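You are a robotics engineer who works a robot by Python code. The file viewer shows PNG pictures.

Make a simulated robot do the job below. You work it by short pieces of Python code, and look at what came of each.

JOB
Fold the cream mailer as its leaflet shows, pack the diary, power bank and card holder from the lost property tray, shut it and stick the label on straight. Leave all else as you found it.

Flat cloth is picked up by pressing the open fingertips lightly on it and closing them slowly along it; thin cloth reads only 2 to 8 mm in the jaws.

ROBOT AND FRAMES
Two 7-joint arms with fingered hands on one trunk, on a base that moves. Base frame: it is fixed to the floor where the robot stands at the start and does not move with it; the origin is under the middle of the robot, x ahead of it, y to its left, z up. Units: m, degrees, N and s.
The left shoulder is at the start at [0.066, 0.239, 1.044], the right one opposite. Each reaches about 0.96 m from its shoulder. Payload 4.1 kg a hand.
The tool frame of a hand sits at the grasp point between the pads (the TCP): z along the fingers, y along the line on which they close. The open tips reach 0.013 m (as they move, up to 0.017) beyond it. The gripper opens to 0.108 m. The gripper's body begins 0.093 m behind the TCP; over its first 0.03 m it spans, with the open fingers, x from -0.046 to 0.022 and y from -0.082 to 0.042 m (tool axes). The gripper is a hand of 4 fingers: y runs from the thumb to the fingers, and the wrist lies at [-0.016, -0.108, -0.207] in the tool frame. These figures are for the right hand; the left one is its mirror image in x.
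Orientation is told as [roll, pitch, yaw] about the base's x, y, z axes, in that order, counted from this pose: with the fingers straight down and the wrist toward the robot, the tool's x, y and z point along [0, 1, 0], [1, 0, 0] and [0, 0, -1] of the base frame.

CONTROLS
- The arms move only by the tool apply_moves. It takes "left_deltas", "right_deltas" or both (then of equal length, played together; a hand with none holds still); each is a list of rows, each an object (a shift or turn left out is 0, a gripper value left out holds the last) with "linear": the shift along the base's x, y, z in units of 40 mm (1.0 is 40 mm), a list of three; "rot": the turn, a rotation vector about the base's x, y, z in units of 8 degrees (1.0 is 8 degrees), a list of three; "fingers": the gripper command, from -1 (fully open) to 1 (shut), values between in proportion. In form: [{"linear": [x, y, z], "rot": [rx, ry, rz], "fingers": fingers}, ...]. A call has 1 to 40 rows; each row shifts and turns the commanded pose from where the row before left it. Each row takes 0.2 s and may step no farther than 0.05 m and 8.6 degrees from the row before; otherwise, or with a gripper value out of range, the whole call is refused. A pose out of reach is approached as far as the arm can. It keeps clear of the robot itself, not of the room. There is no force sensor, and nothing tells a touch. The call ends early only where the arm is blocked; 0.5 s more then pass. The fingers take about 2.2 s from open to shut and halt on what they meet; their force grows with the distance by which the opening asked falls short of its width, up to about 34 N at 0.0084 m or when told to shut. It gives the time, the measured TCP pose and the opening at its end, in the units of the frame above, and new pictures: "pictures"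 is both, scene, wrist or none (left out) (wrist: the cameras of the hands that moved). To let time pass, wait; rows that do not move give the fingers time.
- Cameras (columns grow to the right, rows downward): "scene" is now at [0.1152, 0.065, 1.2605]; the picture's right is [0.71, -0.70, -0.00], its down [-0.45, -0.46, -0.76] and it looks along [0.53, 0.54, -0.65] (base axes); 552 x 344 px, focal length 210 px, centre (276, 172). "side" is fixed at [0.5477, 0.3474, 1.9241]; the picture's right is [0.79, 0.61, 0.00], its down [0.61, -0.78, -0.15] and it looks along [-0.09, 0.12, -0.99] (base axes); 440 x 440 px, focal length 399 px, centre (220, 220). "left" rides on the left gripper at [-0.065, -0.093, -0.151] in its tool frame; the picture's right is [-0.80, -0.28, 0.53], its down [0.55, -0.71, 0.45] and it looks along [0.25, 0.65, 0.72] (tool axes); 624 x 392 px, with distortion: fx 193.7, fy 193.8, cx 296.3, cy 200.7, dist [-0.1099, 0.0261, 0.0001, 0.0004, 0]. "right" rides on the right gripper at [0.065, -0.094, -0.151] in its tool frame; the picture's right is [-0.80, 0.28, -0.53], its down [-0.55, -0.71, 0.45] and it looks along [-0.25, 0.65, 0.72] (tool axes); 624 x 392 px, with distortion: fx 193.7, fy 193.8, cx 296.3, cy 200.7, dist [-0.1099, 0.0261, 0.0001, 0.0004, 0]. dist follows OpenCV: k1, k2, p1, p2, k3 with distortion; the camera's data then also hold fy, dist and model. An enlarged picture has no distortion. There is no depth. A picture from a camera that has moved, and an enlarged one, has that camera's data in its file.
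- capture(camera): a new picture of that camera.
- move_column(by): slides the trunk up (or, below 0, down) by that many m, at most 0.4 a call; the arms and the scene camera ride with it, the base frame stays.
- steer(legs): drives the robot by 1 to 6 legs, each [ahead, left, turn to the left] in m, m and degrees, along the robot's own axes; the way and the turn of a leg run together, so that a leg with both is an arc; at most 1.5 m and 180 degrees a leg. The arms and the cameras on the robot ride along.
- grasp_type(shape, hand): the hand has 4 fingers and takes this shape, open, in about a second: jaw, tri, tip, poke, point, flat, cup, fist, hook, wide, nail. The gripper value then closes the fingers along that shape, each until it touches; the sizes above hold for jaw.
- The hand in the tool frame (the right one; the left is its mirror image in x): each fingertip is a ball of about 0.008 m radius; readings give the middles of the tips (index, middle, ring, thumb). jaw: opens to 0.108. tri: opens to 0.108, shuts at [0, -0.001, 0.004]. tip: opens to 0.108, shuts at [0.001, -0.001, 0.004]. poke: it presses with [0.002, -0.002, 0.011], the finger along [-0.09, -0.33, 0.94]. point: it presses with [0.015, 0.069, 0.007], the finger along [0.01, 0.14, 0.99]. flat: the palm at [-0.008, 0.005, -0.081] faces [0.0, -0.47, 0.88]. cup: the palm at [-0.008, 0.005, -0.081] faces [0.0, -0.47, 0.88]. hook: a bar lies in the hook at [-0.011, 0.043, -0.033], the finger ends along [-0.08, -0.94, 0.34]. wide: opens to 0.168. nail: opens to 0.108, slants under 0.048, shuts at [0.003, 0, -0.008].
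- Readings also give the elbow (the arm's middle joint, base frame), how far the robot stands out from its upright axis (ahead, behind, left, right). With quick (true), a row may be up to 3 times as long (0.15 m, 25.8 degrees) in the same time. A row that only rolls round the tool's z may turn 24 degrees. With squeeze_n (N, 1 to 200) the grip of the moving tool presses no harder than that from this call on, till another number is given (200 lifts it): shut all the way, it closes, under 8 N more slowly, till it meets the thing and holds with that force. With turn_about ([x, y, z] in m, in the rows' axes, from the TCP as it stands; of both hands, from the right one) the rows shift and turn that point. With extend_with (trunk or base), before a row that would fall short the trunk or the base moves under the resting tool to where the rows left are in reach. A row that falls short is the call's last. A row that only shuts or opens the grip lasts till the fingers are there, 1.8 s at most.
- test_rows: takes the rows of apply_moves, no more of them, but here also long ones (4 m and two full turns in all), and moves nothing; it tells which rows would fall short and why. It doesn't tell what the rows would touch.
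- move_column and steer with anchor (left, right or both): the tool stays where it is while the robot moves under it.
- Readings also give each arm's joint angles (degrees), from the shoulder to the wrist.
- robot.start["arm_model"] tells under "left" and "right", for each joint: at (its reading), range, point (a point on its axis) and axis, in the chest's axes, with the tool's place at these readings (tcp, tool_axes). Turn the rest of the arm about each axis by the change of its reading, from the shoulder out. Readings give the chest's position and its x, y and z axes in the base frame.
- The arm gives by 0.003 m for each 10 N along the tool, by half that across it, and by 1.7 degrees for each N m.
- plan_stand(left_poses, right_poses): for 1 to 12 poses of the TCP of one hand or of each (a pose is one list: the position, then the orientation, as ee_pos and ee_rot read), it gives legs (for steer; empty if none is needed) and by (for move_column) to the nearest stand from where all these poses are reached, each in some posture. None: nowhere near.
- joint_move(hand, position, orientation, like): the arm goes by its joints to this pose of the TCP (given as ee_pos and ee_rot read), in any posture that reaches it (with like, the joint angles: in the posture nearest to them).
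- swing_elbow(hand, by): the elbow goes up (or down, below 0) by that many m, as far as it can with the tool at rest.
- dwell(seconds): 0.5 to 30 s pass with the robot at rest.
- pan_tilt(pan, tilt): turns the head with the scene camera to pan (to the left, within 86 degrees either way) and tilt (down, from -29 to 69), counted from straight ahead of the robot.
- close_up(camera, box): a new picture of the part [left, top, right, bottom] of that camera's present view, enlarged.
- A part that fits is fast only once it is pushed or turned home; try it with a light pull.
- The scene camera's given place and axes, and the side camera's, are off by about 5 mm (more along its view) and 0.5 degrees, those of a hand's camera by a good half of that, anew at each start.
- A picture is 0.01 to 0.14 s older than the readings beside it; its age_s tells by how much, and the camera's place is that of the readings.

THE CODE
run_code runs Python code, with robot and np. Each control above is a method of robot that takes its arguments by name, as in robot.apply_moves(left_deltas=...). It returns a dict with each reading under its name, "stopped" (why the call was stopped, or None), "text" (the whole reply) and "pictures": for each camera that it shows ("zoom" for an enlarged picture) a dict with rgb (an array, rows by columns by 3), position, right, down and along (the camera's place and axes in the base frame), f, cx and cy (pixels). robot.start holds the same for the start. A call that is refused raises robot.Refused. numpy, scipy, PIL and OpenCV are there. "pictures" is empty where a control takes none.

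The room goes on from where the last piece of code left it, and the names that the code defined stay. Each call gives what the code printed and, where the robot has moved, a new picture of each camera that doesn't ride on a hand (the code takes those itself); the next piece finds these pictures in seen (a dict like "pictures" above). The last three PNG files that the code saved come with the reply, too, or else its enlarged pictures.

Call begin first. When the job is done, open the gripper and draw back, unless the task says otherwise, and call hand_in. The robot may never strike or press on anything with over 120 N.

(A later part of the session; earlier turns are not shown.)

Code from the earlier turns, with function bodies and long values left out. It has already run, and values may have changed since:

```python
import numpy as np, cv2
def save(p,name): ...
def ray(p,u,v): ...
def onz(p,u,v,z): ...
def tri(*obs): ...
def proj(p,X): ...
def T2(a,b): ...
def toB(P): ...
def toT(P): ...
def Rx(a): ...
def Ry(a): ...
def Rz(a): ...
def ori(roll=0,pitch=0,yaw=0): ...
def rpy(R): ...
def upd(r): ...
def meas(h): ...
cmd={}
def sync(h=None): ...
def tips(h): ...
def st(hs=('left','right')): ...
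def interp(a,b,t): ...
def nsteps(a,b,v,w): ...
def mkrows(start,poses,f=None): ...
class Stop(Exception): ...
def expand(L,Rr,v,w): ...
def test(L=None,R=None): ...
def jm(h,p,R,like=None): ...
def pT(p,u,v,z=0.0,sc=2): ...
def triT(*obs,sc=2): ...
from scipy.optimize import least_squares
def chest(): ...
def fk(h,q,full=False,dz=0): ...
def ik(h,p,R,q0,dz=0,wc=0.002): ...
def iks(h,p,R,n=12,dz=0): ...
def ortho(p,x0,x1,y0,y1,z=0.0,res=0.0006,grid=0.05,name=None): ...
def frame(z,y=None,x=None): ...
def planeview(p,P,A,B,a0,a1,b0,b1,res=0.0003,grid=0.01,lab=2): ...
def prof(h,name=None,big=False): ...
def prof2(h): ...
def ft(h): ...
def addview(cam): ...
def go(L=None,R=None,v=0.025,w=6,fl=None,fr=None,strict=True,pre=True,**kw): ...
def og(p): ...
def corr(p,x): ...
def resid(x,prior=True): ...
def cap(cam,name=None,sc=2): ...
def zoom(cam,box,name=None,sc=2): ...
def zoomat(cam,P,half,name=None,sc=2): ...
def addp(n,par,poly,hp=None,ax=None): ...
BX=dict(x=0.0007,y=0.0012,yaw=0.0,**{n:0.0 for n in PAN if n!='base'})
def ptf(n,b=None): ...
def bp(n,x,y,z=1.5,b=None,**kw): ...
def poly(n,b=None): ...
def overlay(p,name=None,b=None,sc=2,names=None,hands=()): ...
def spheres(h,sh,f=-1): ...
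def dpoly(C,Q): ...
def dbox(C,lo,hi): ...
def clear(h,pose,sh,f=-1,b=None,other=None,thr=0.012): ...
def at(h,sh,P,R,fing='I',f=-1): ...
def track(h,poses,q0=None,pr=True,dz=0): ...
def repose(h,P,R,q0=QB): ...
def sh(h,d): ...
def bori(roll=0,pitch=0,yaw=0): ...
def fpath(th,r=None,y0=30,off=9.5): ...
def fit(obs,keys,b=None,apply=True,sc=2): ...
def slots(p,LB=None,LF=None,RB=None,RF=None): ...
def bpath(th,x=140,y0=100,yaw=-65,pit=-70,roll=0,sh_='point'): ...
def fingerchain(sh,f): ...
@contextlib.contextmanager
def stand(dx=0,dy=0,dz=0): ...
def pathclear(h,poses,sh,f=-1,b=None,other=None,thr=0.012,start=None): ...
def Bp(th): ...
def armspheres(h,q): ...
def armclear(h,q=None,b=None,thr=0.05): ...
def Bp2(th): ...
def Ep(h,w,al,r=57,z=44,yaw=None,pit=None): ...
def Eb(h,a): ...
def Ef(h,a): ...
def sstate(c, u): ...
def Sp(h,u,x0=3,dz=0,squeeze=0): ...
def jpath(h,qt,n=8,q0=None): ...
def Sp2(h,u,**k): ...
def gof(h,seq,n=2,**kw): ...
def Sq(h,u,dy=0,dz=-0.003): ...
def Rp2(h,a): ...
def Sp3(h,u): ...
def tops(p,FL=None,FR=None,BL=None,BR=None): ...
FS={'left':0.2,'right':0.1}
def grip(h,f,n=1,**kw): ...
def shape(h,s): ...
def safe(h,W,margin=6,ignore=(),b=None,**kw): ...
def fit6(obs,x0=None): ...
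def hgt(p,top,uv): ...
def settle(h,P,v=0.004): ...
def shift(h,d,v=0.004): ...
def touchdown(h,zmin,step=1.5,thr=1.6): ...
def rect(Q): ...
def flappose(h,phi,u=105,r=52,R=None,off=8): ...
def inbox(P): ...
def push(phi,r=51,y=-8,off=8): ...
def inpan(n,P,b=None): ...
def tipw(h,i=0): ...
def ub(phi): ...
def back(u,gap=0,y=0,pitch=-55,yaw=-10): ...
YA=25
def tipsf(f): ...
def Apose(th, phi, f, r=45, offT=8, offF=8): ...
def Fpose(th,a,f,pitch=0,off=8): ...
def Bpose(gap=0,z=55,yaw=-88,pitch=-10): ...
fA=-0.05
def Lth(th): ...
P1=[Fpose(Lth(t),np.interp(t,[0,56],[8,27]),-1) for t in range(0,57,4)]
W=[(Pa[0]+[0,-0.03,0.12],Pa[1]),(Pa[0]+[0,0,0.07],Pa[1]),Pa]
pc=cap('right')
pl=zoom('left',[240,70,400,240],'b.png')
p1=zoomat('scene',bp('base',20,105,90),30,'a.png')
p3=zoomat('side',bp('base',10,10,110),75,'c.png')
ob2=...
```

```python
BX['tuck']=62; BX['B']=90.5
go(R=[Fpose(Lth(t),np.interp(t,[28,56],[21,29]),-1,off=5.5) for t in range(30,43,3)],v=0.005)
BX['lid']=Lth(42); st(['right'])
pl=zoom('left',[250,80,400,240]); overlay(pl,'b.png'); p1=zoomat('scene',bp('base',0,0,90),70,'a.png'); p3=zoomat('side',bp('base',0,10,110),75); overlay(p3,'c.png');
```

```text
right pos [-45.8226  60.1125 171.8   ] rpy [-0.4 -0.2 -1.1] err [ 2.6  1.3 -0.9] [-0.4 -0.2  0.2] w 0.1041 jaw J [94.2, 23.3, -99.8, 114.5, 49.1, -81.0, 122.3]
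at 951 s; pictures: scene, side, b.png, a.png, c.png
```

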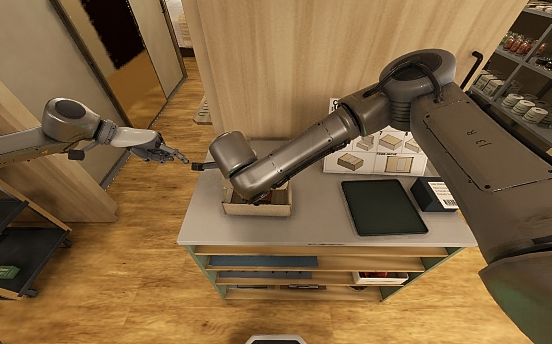

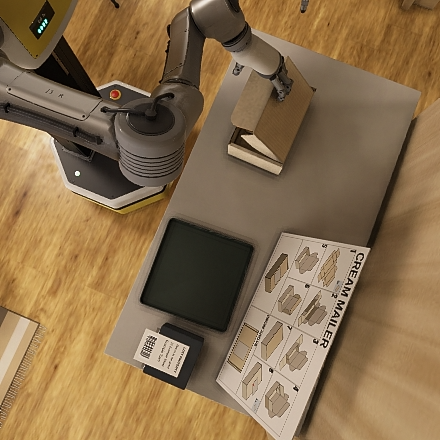

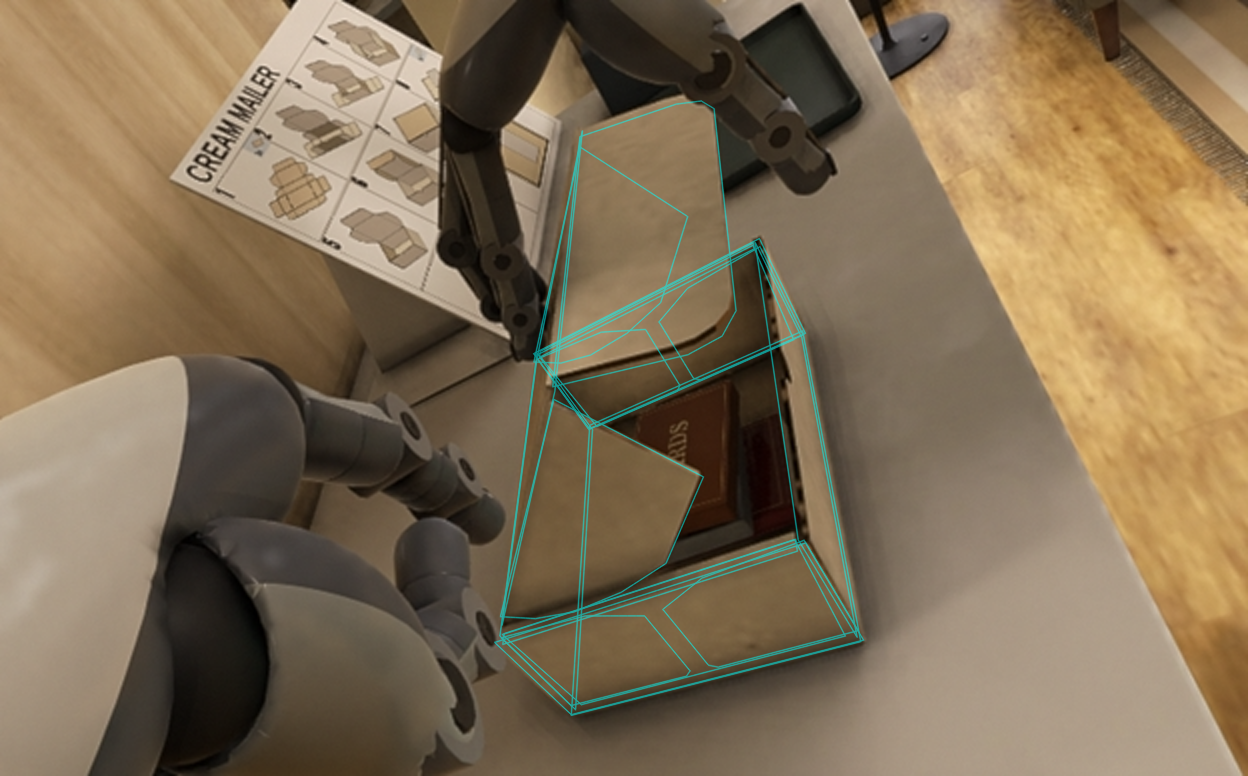

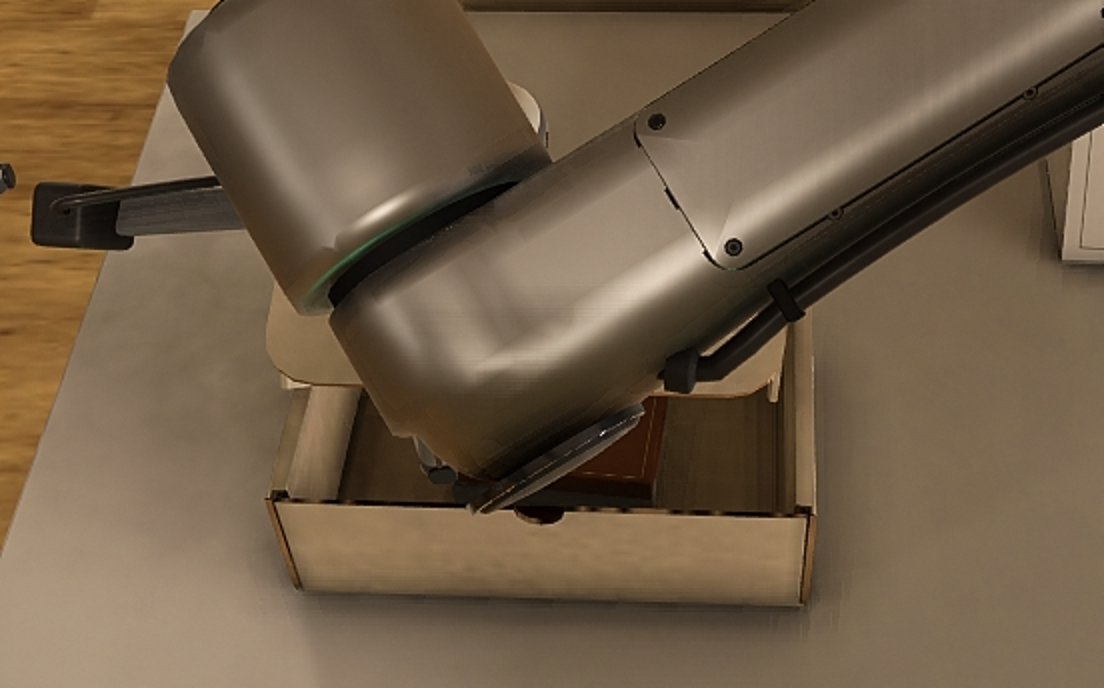

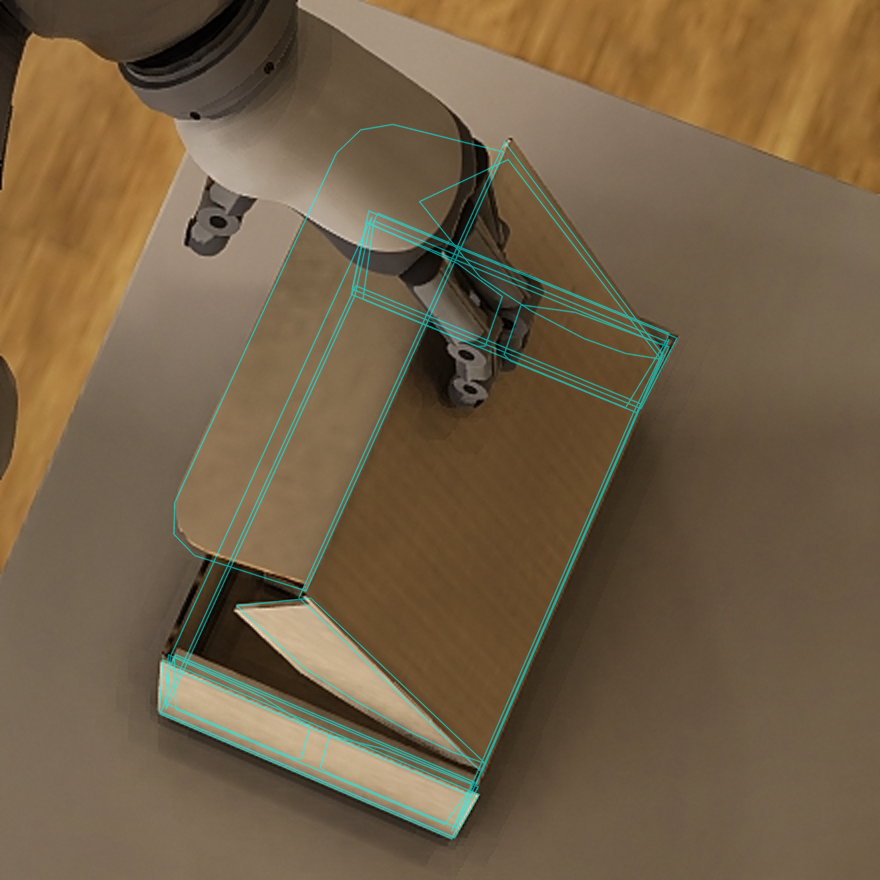

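```python
go(R=[Fpose(Lth(t),np.interp(t,[42,56],[25,29]),-1,off=5.5) for t in range(44,57,3)],v=0.005)
BX['lid']=Lth(56)
def Bpose(gap=0,z=52,yaw=-90,pitch=-10): return at('left','point',bp('B',75+z,YA,-8-gap),bori(0,pitch,yaw),'I')
Pb=Bpose(15)
WL=[(Pb[0]+[-0.02,0.16,0.12],Pb[1]),(Pb[0]+[0,0.06,0.05],Pb[1]),Pb]
print(pathclear('left',WL,'point',other=('right',cmd['right'],'jaw',-1),thr=0.04)); print(clear('left',Bpose(),'point',thr=0.02))
test(L=WL)
safe('left',WL[:2],margin=12); safe('left',WL[2:],margin=8,v=0.012)
st(); print(armclear('left',thr=0.1))
pl=cap('left'); overlay(pl,'b.png'); p3=zoomat('side',bp('base',10,20,90),85); overlay(p3,'c.png'); pc=cap('right'); overlay(pc,'a.png');
```

```text
{'lid': ('I3', 15, 2), 'dL': ('T2', 25, 2), 'B': ('I3', 15, 2), 'sL': ('T2', 26, 2), 'pL': ('T2', 28, 2), 'iL': ('T2', 28, 2), 'eBL': ('T2', 27, 2)}
{'B': ('I3', 0), 'lid': ('I2', 1), 'dL': ('T2', 12), 'eBL': ('T2', 15), 'sL': ('T1', 14), 'pL': ('T2', 15), 'iL': ('T2', 15)}
every row is in reach
left fingertips at the last pose, as now bent (base frame): [[0.493, 0.816, 0.903], [0.498, 0.904, 0.951], [0.513, 0.911, 0.957], [0.488, 0.853, 0.926]]
left pos [129.3628 114.7629  43.7   ] rpy [  0.1 -10.1 -91.1] err [0.3 0.1 1.8] [-0.1 -0.1  0.2] w 0.1034 point J [63.2, 28.7, -76.4, 22.5, -39.1, 72.0, 73.7]
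right pos [-63.791   59.1605 147.8   ] rpy [-0.3 -0.1 -1.1] err [ 1.8 -0.  -1.6] [-0.3 -0.1  0.2] w 0.1024 jaw J [92.6, 21.6, -101.8, 115.7, 46.7, -82.2, 125.6]
{}
at 960 s; pictures: scene, side, b.png, c.png, a.png
```

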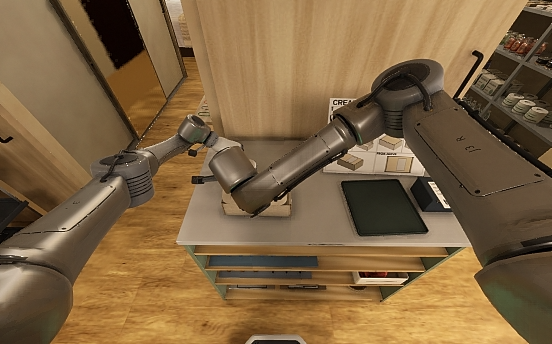

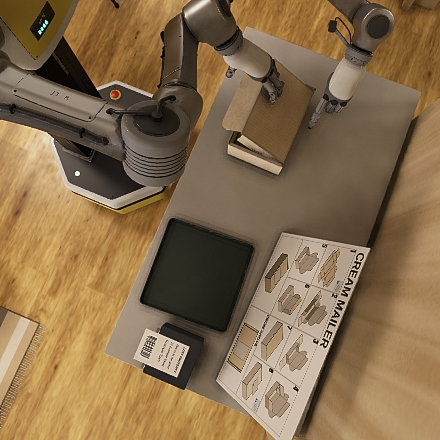

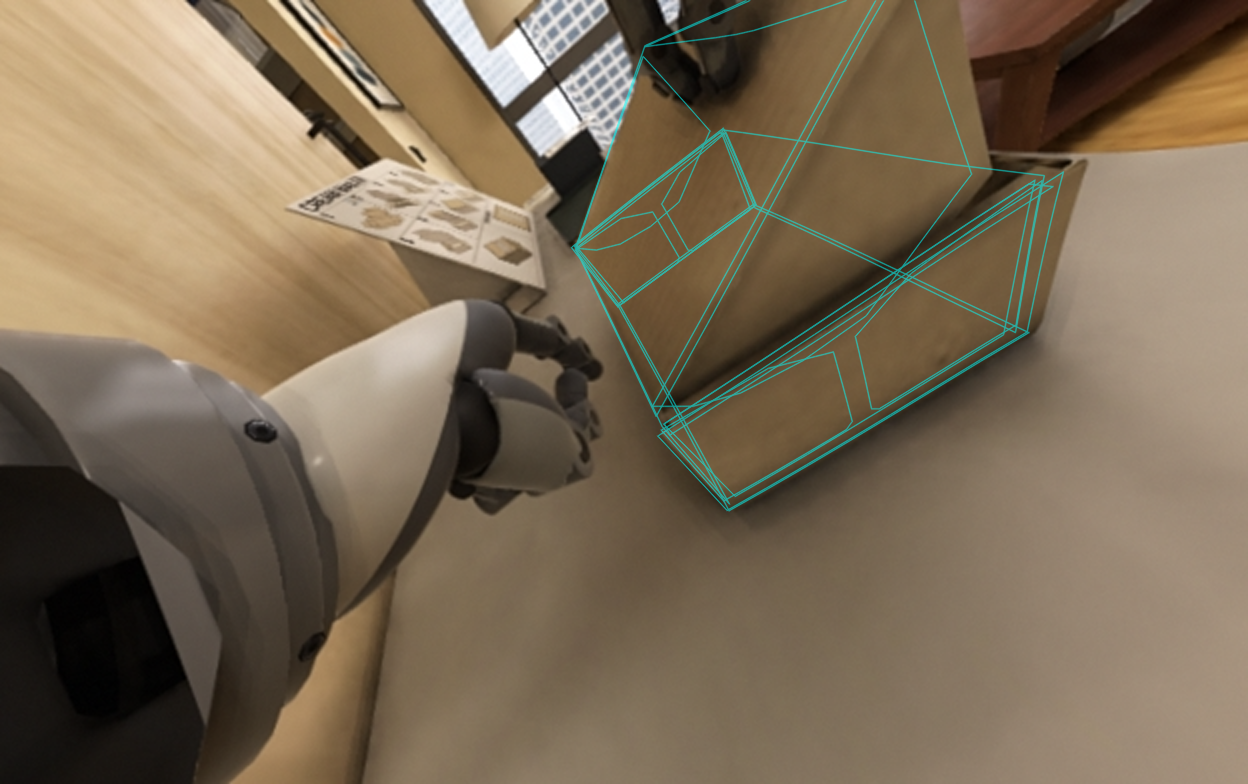

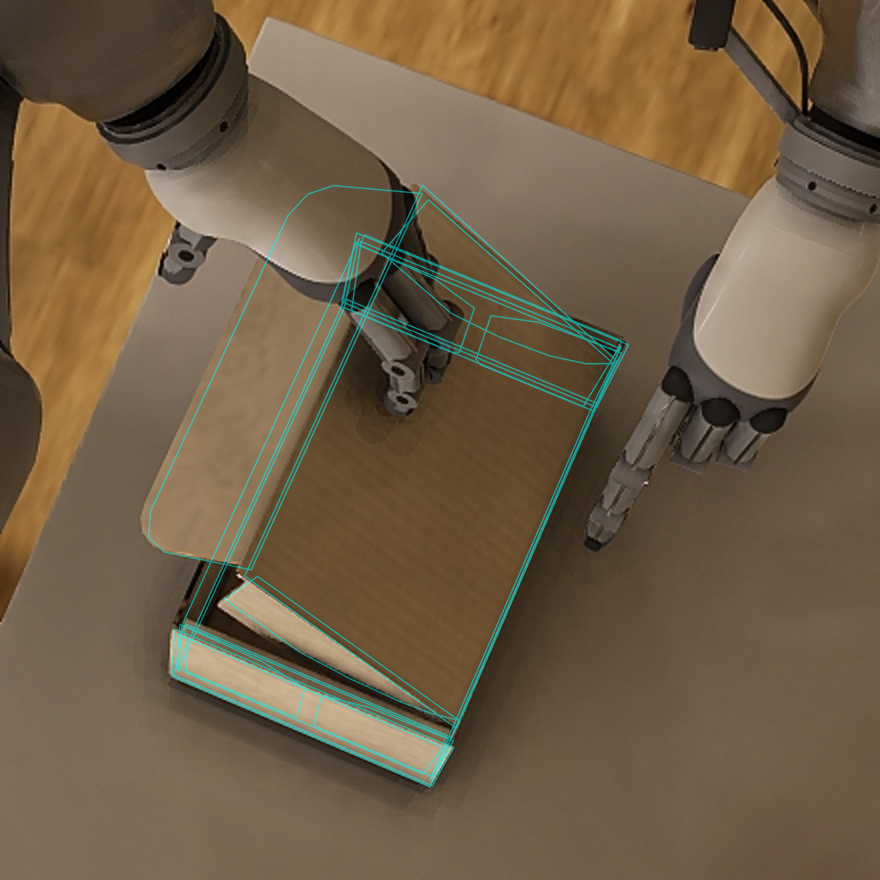

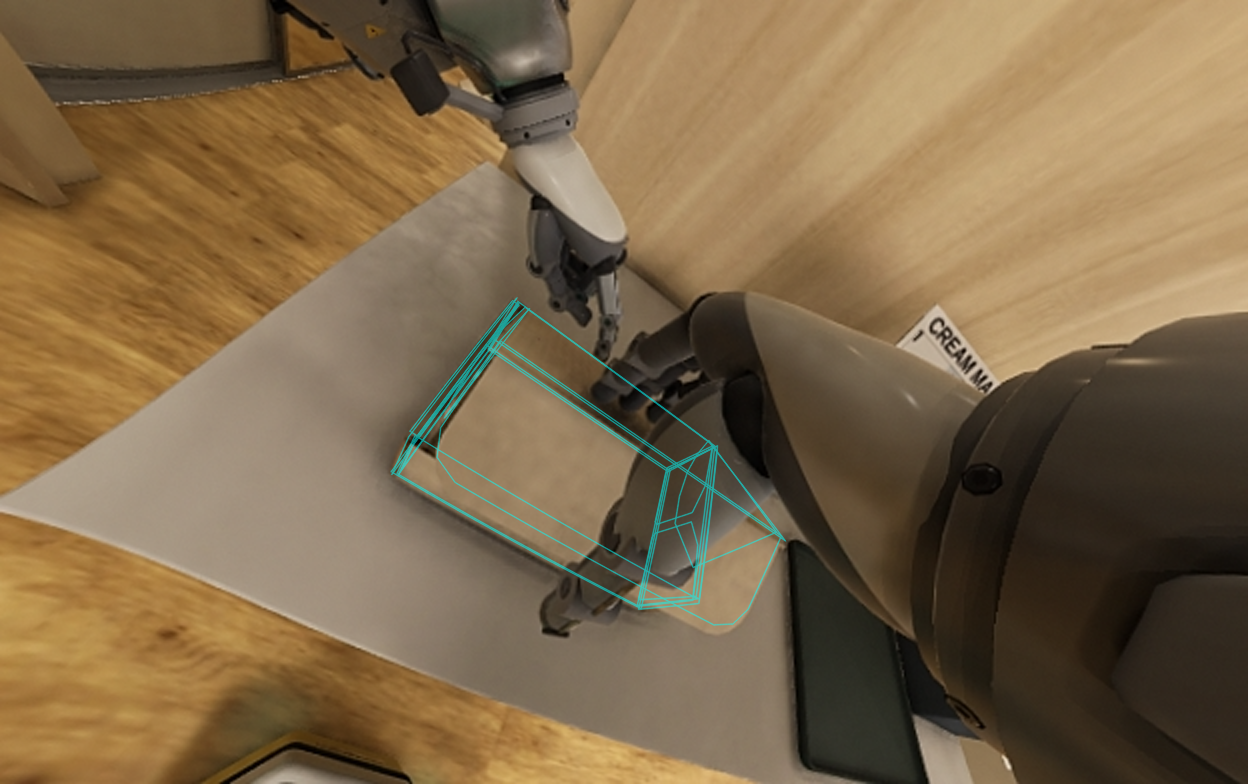

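```python
fit([(p3,238,574,'lid',293.5,-107,0),(p3,415,186,'lid',293.5,107,0),(p3,219,605,'dR',264,-171,1.5),(p3,457,722,'lid',149,-107,0)]+tops(p3,None,(174,626),(627,342),(453,743)),['x','y','lid'])
for i in range(3): print(inpan('lid',tipw('right',i)).round(1))
go(L=Bpose(1),v=0.005)
FS['right']=-1
Fp=cmd['right'][0]+cmd['right'][1]@np.array([tipsf(-1)[1][0],*tipsf(-1)[0][1:]])
def keepF(f,pitch=0):
    I,T=tipsf(f); I=I.copy(); I[0]=T[0]; R=bori(0,pitch,0); return (Fp-R@I,R)
for f in (-0.8,-0.6,-0.4,-0.2,fA):
    P=keepF(f,0); print(f,inpan('tuck',P[0]+P[1]@tipsf(f)[1]).round(1))
gof('right',[(keepF(f),f) for f in (-0.85,-0.7,-0.55,-0.4,-0.25)],n=3); FS['right']=-0.25
st(); print(ft('right')); print(inpan('tuck',tipw('right',3)).round(1))
p3=zoomat('side',bp('base',-20,0,90),70); overlay(p3,'c.png'); pc=cap('right'); overlay(pc,'a.png');
```

```text
{'x': 0.0121, 'y': 0.0269, 'lid': 59.0544} res [-1.1 -0.8 -0.9 -1.4  1.8 -1.8  1.1  1.6 -1.4  2.3  2.3 -4.4 -1.5  4.3]
[265.8  38.6  -8.2]
[260.   21.2 -12.8]
[262.    2.7 -16.8]
-0.8 [360.3  23.5 -38.6]
-0.6 [351.4  23.5 -33.1]
-0.4 [342.5  23.5 -27.5]
-0.2 [333.6  23.5 -22. ]
-0.05 [326.9  23.5 -17.9]
left pos [115.4769 115.5059  42.7   ] rpy [  0.1 -10.1 -91.1] err [ 1.3 -1.   0.9] [-0.1 -0.1  0.2] w 0.1034 point J [61.5, 33.1, -75.6, 32.2, -40.8, 68.1, 76.9]
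right pos [-45.8026  55.9641 148.9   ] rpy [-0.3  0.  -1.1] err [ 0.2  0.2 -1. ] [-0.3  0.   0.2] w 0.0681 jaw J [92.7, 22.4, -102.1, 113.3, 46.9, -79.7, 123.4]
[[  8.5  41.3   4.6]
 [ -9.5  42.    5. ]
 [-26.8  41.5  -0.6]
 [ -4.3 -40.5   2.8]]
[335.5  23.3 -21.8]
at 965 s; pictures: scene, side, c.png, a.png
```

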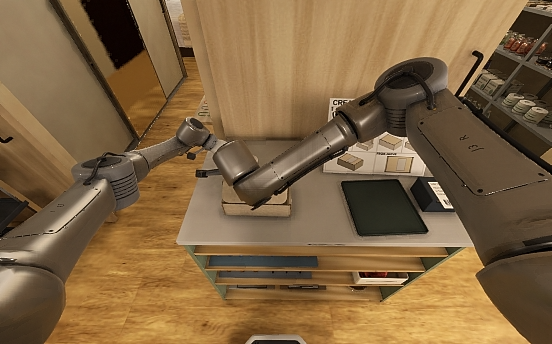

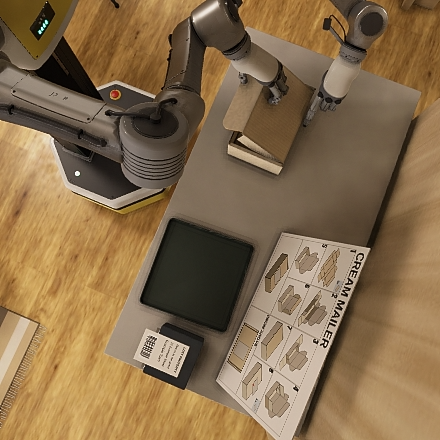

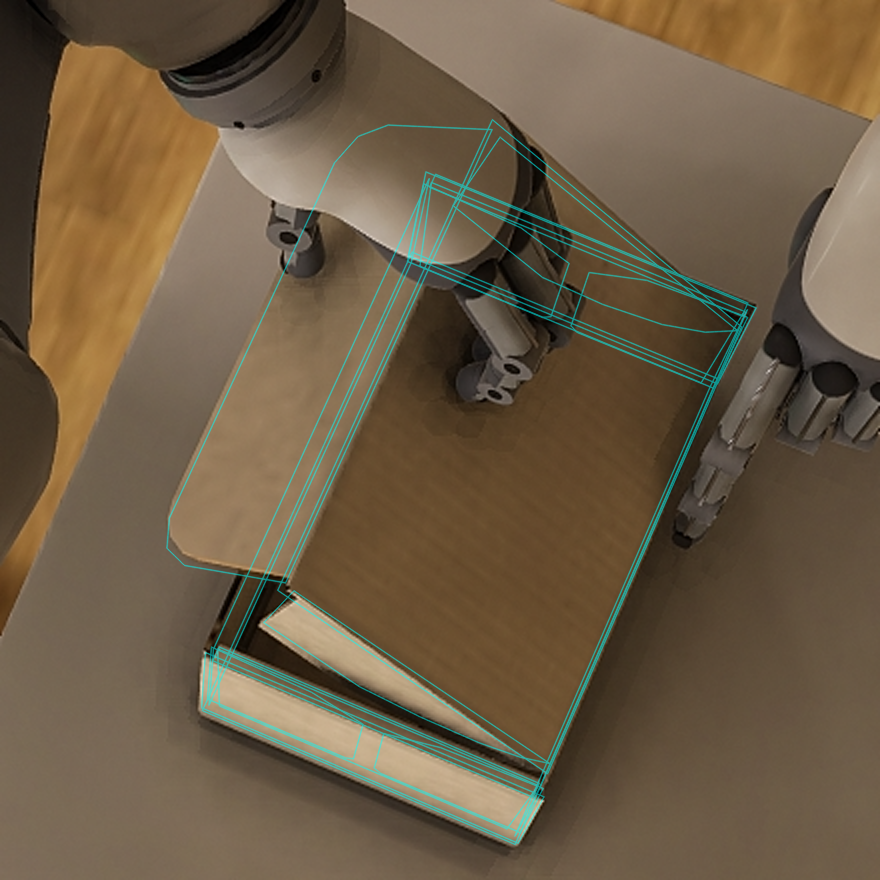

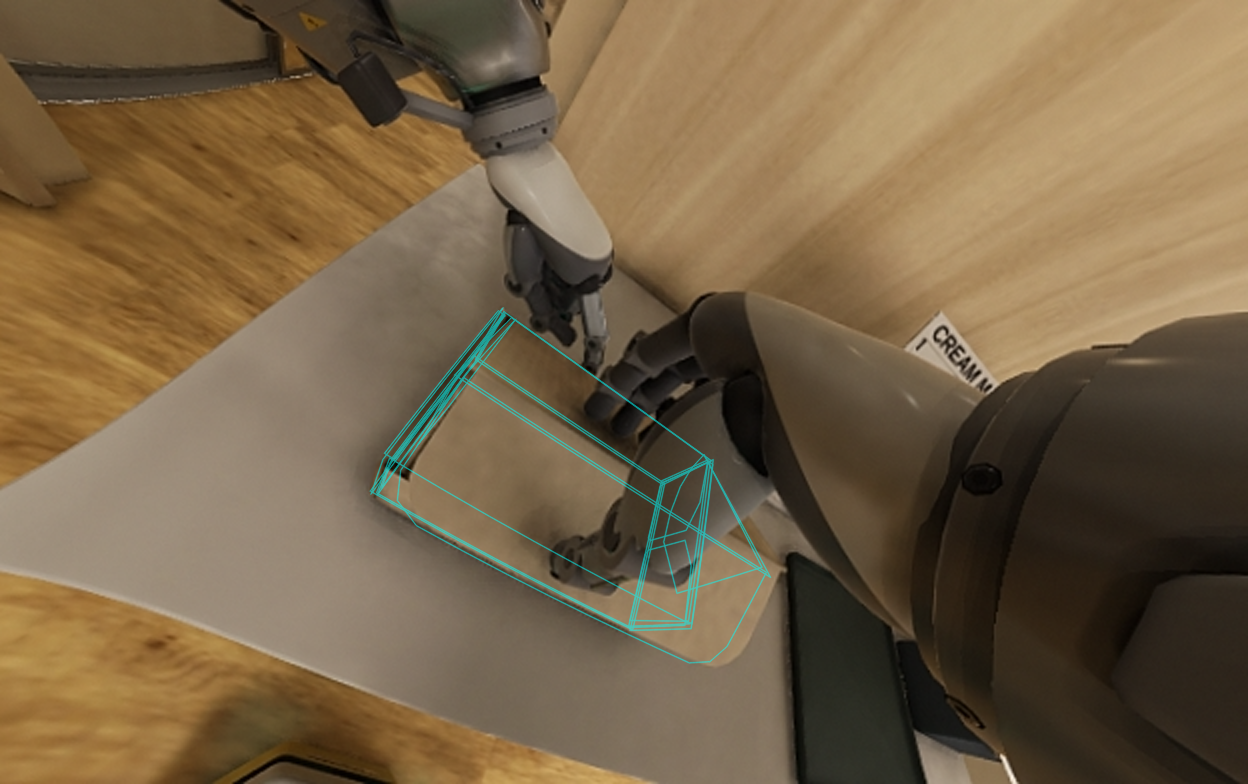

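```python
BX.update(x=0.0125,y=0.026); fA=-0.25
def AP(th,phi,r=45): return Apose(Lth(th),phi,fA,r=r,offT=7,offF=6.5)[0]
seq=[(57,50),(57,60),(57,68),(57,76),(57,84),(57.5,91),(58,98)]
for s in seq: P,a,pt=Apose(Lth(s[0]),s[1],fA,offT=7,offF=6.5); print(s,P[0].round(4),round(a),round(pt,1))
go(R=[AP(*s) for s in seq],v=0.004,w=2)
BX['lid']=Lth(58); BX['tuck']=95
st(); print(ft('right')); print(inpan('tuck',tipw('right',3)).round(1),inpan('lid',tipw('right',0)).round(1))
p3=zoomat('side',bp('base',-20,0,90),70); overlay(p3,'c.png'); pc=cap('right'); overlay(pc,'a.png'); p1=zoomat('scene',bp('base',-40,0,90),70,'b.png')
```

```text
(57, 50) [-0.0385  0.0562  0.1476] 39 5.2
(57, 60) [-0.037   0.0561  0.1431] 41 0.6
(57, 68) [-0.035   0.0561  0.1393] 44 -2.5
(57, 76) [-0.0322  0.056   0.1356] 47 -5.1
(57, 84) [-0.0287  0.056   0.1319] 51 -7.1
(57.5, 91) [-0.0254  0.0559  0.1276] 56 -8.7
(58, 98) [-0.0216  0.0558  0.1236] 61 -9.8
left pos [116.4087 114.7366  41.    ] rpy [  0.1 -10.1 -91. ] err [ 2.2 -1.8 -0.8] [-0.1 -0.1  0.3] w 0.1034 point J [61.4, 32.6, -75.9, 31.2, -40.3, 68.2, 76.4]
right pos [-21.1494  56.3553 122.6   ] rpy [-0.  -9.6 -1.2] err [ 0.4  0.6 -1. ] [0.  0.2 0.1] w 0.0691 jaw J [89.9, 19.3, -108.1, 109.6, 34.4, -82.0, 128.9]
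[[  7.8  40.3   4. ]
 [ -9.5  42.    5. ]
 [-26.8  41.5  -0.6]
 [ -3.7 -41.9   3.4]]
[340.4  25.8  -3.8] [232.9  37.5  -5.4]
at 969 s; pictures: scene, side, c.png, a.png, b.png
```

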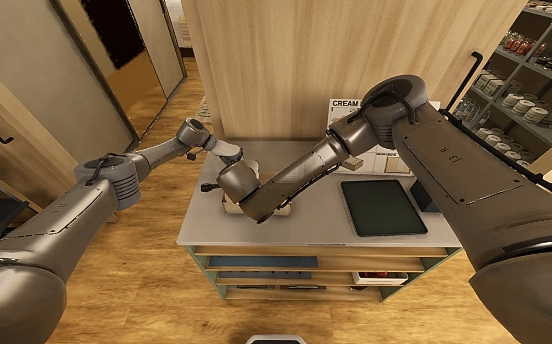

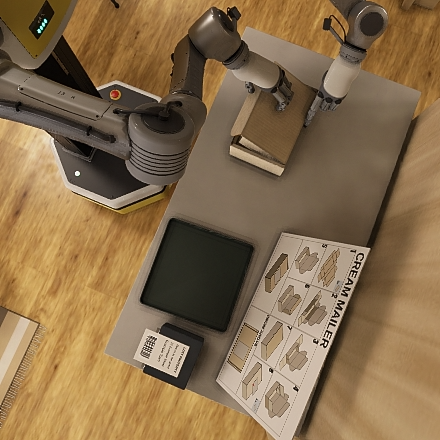

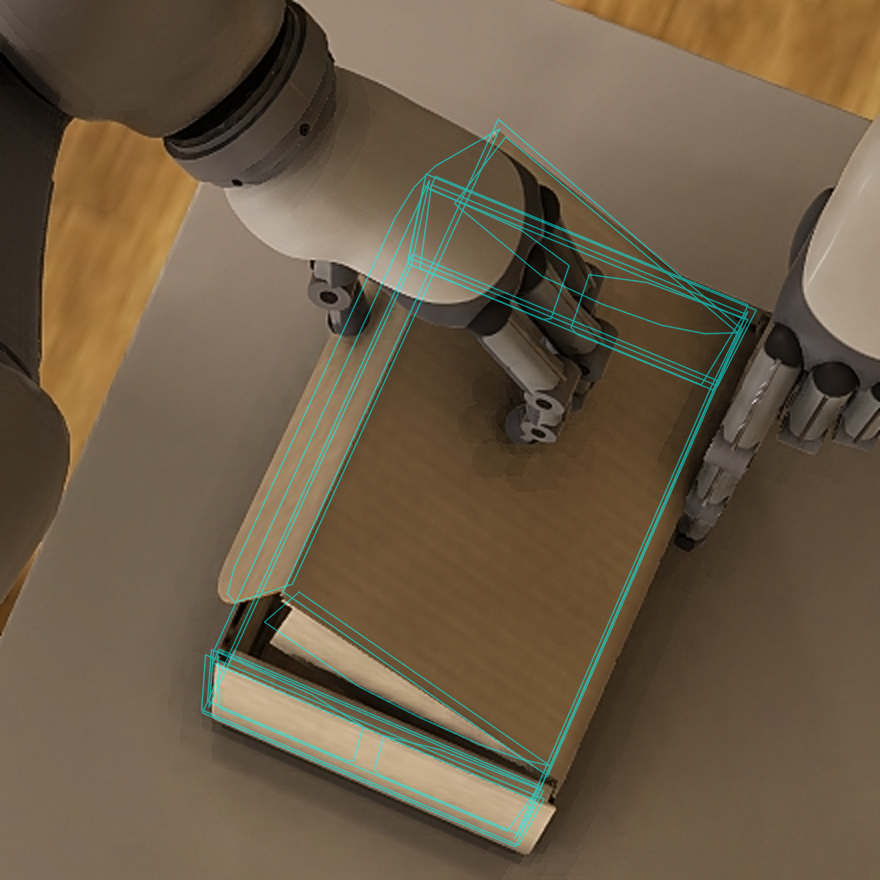

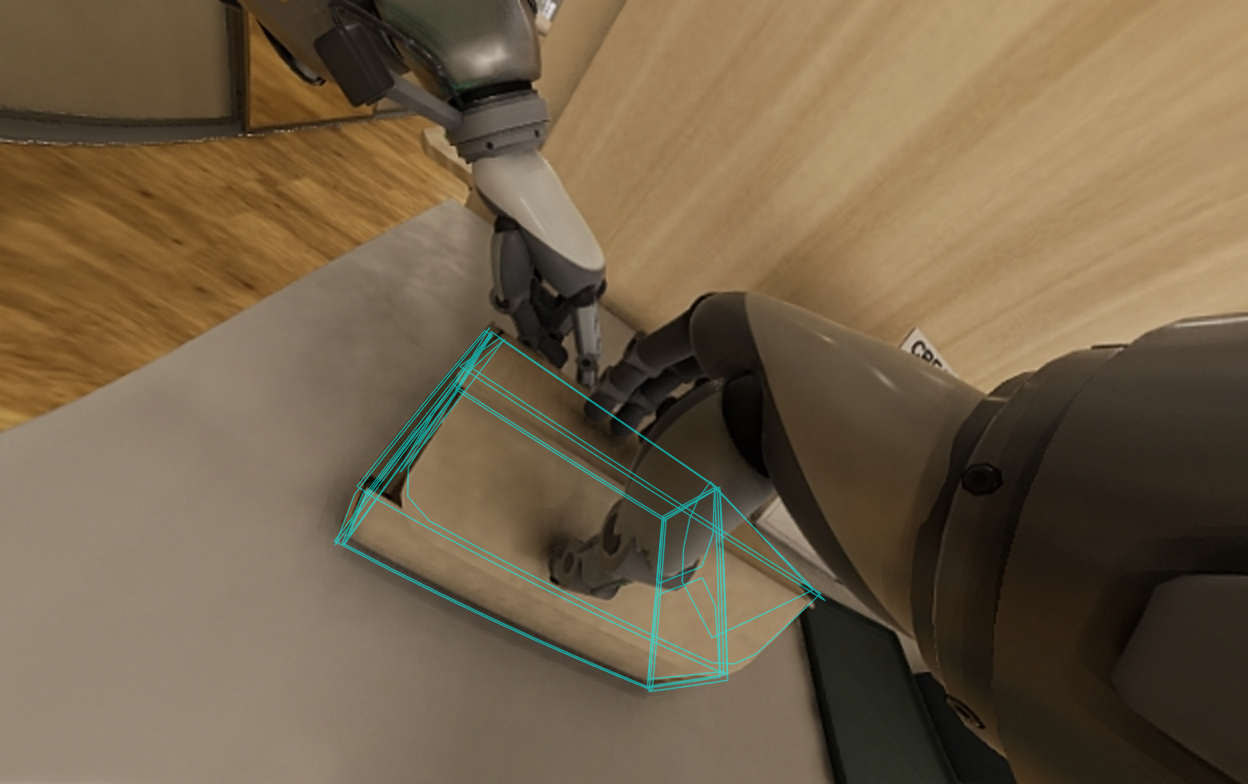

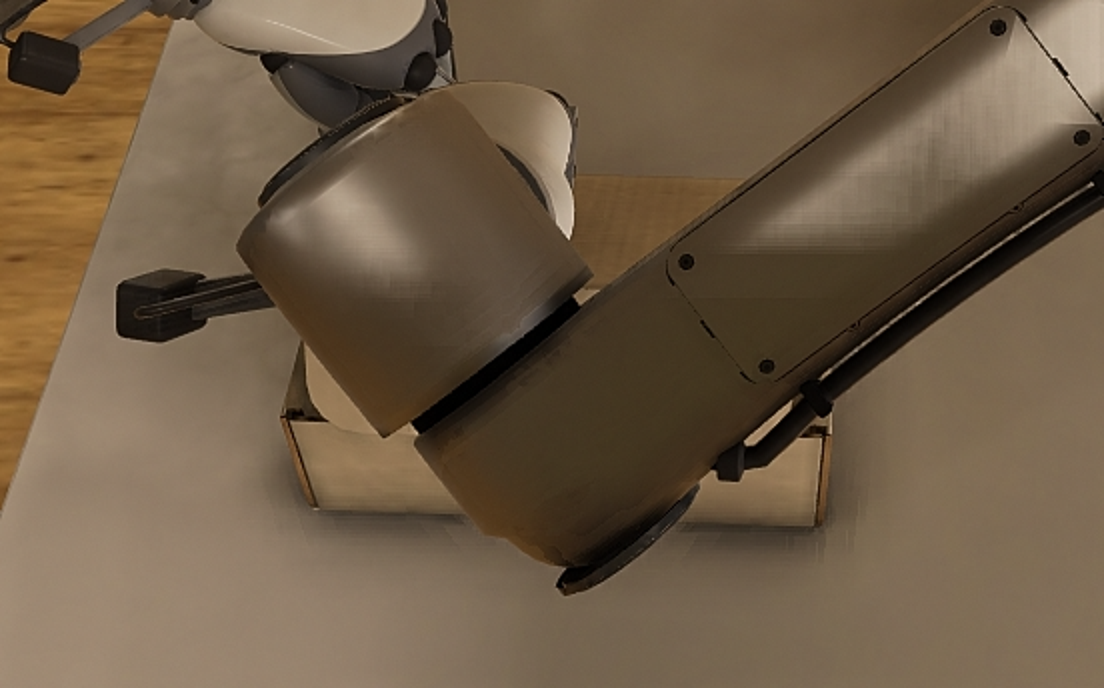

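```python
def fitl(obs,lines,keys,sc=2):
    b0=dict(BX); S=np.array([0.001 if k in'xy' else 1 for k in keys])
    def uv(p,n,x,y,z,bb): return (proj(p,toB(bp(n,x,y,z,b=bb)))[0]+.5)*sc-.5
    def f(x):
        bb=dict(b0,**dict(zip(keys,x*S))); r=[uv(p,n,px,py,pz,bb)-[u,v] for p,u,v,n,px,py,pz in obs]
        for p,u,v,n,px,pz in lines:
            a=uv(p,n,px,-80,pz,bb); c=uv(p,n,px,80,pz,bb); d=(c-a)/np.linalg.norm(c-a); r.append([d[0]*(v-a[1])-d[1]*(u-a[0])])
        return np.concatenate(r)
    s=least_squares(f,np.array([b0[k] for k in keys])/S); o=dict(zip(keys,(s.x*S).tolist()))
    print({k:round(v,4) for k,v in o.items()},'res',s.fun.round(1)); BX.update(o)
    print('tuck tip outer',inbox(bp('tuck',360.5,0,0)).round(1),'inner',inbox(bp('tuck',360.5,0,3)).round(1))
fitl(tops(p3,None,(215,662),(768,316),(553,802))+tops(p1,(285,414),(829,429))+[(p3,282,597,'lid',293.5,-107,0),(p3,557,783,'lid',149,-107,0),(p3,272,642,'dR',264,-171,1.5)],[(p3,225,567,'tuck',360.5,0),(p3,330,335,'tuck',360.5,0),(p1,370,434,'tuck',360.5,0)],['x','y','yaw','lid','tuck'])
print(inpan('tuck',tipw('right',3)).round(1),inpan('lid',tipw('right',0)).round(1))
pz=zoomat('side',bp('base',-60,-90,90),26,'a.png'); pq=zoomat('scene',bp('base',-75,100,80),22,'b.png'); pc=zoom('right',[150,200,290,330],'c.png')
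```

```text
{'x': 0.0184, 'y': 0.0252, 'yaw': -1.6491, 'lid': 62.6131, 'tuck': 88.4155} res [-0.6  1.5  3.3 -2.9 -0.4  8.  -5.7  2.7  1.5  6.1 -0.1  3.4  3.5 -1.9  0.4 -1.8  1.5 -1.6  0.1]
tuck tip outer [-88.7  -0.   82.1] inner [-86.   -0.   80.7]
[330.4  26.   -7.7] [237.4  38.1 -10.2]
at 969 s; pictures: a.png, b.png, c.png
```

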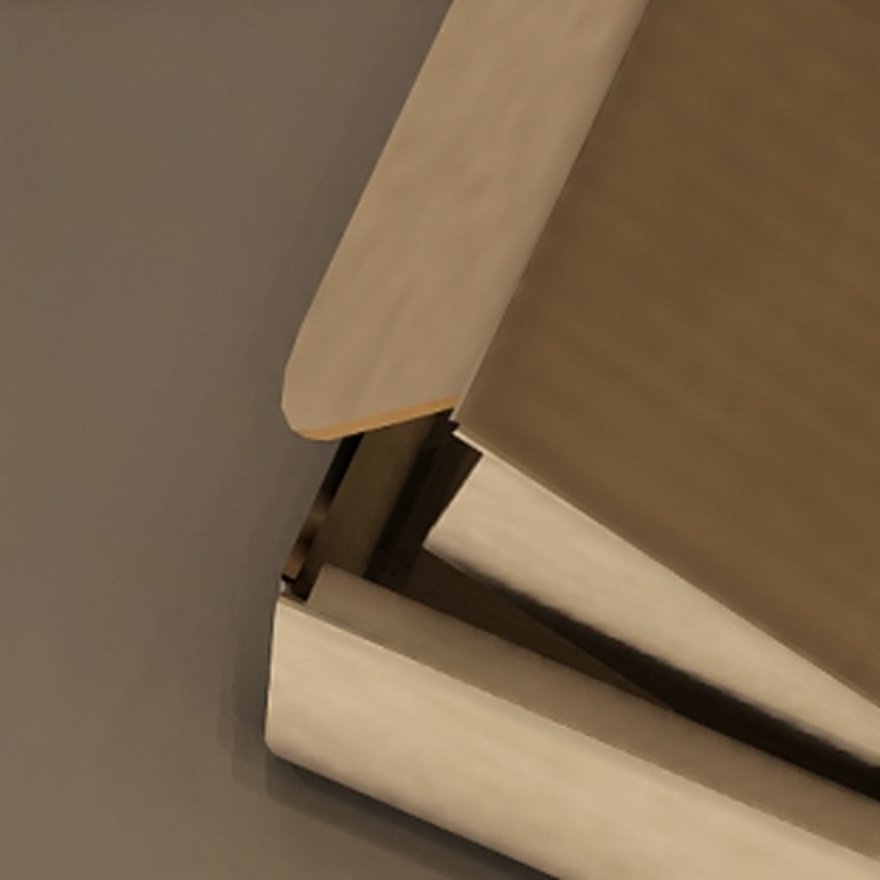

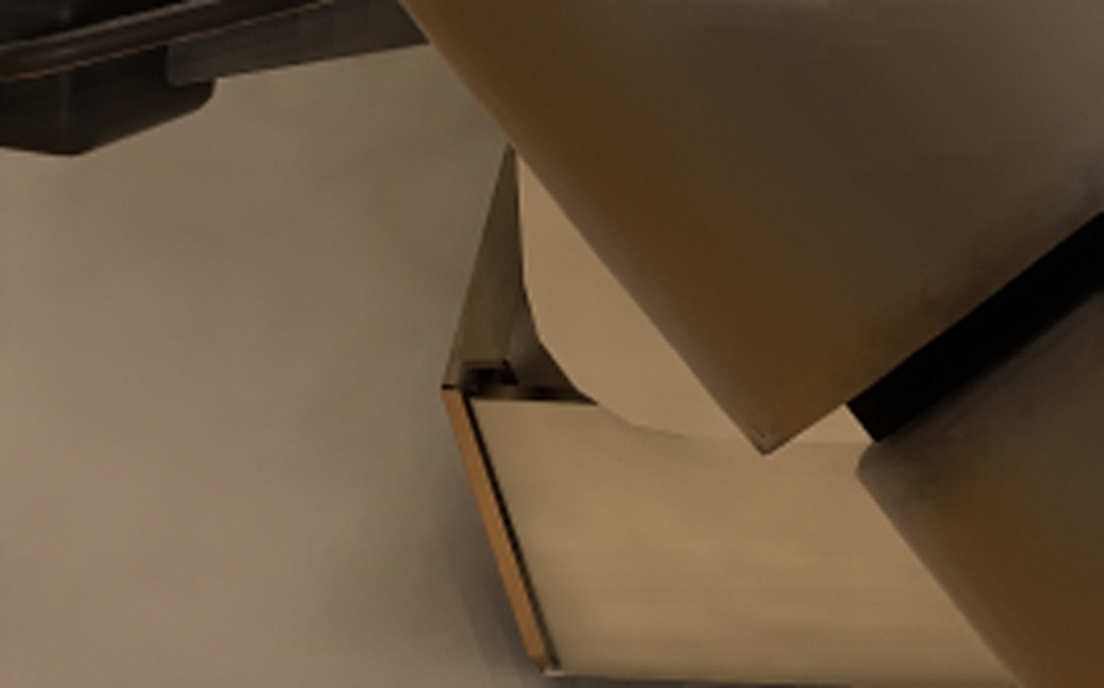

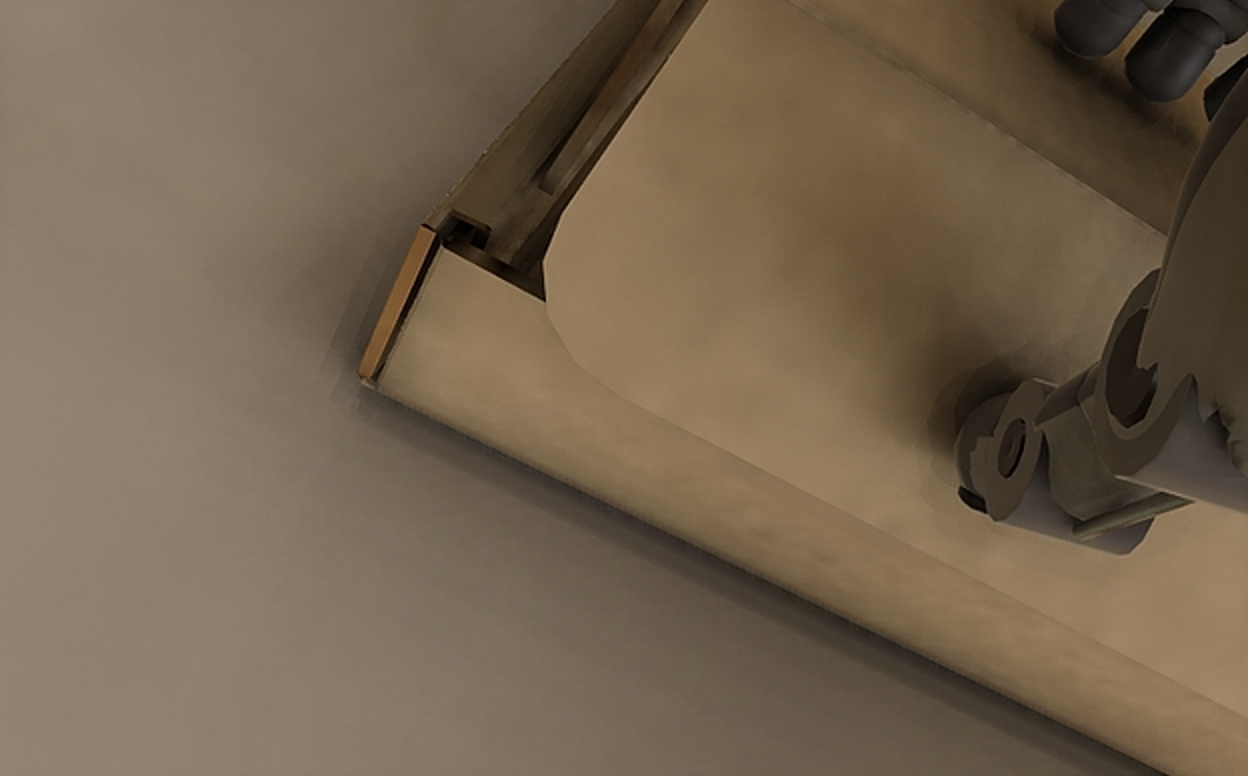

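```python
def solve_tip(x,z):
    s=least_squares(lambda v: inbox(bp('tuck',360.5,0,0,lid=v[0],tuck=v[1]))[[0,2]]-[x,z],[60,95]); return s.x
def cmdtip(i): 
    t=tipsf(fA)[i]; return cmd['right'][0]+cmd['right'][1]@t
c0=inpan('tuck',cmdtip(1)); print('cmd thumb in tuck',c0.round(1),'cmd finger in lid',inpan('lid',cmdtip(0)).round(1))
rT=c0[0]-293.5; oT=-c0[2]
def TP(x,z,offF=9): 
    th,ph=solve_tip(x,z); P,a,pt=Apose(th,ph,fA,r=rT,offT=oT,offF=offF); print((x,z),round(th,1),round(ph,1),P[0].round(4),round(a),round(pt,1)); return P
print(cmd['right'][0])
go(R=[TP(-86,82),TP(-83,82),TP(-80,81.5),TP(-77,81)],v=0.002,w=1)
st(['right'])
def looktuck():
    global pz,pq,pc
    pz=zoomat('side',bp('base',-60,-90,90),26,'a.png'); pq=zoomat('scene',bp('base',-75,100,80),22,'b.png'); pc=zoom('right',[150,200,290,330],'c.png')
looktuck()
```

```text
cmd thumb in tuck [328.9  25.2  -8.5] cmd finger in lid [237.1  38.3 -11.3]
[-0.0216  0.0558  0.1236]
(-86, 82) 62.1 91.0 [-0.0197  0.0553  0.1223] 59 -7.8
(-83, 82) 61.6 93.8 [-0.018   0.0553  0.1224] 61 -7.6
(-80, 81.5) 61.3 96.5 [-0.0164  0.0552  0.1221] 62 -7.6
(-77, 81) 61.1 99.3 [-0.0148  0.0552  0.1217] 64 -7.5
right pos [-15.0915  57.3102 120.1   ] rpy [-0.2 -7.4 -1.6] err [-0.3  2.1 -1.6] [-0.2  0.1  0. ] w 0.0678 jaw J [89.8, 19.6, -107.1, 108.0, 36.9, -80.2, 126.8]
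at 970 s; pictures: scene, side, a.png, b.png, c.png
```

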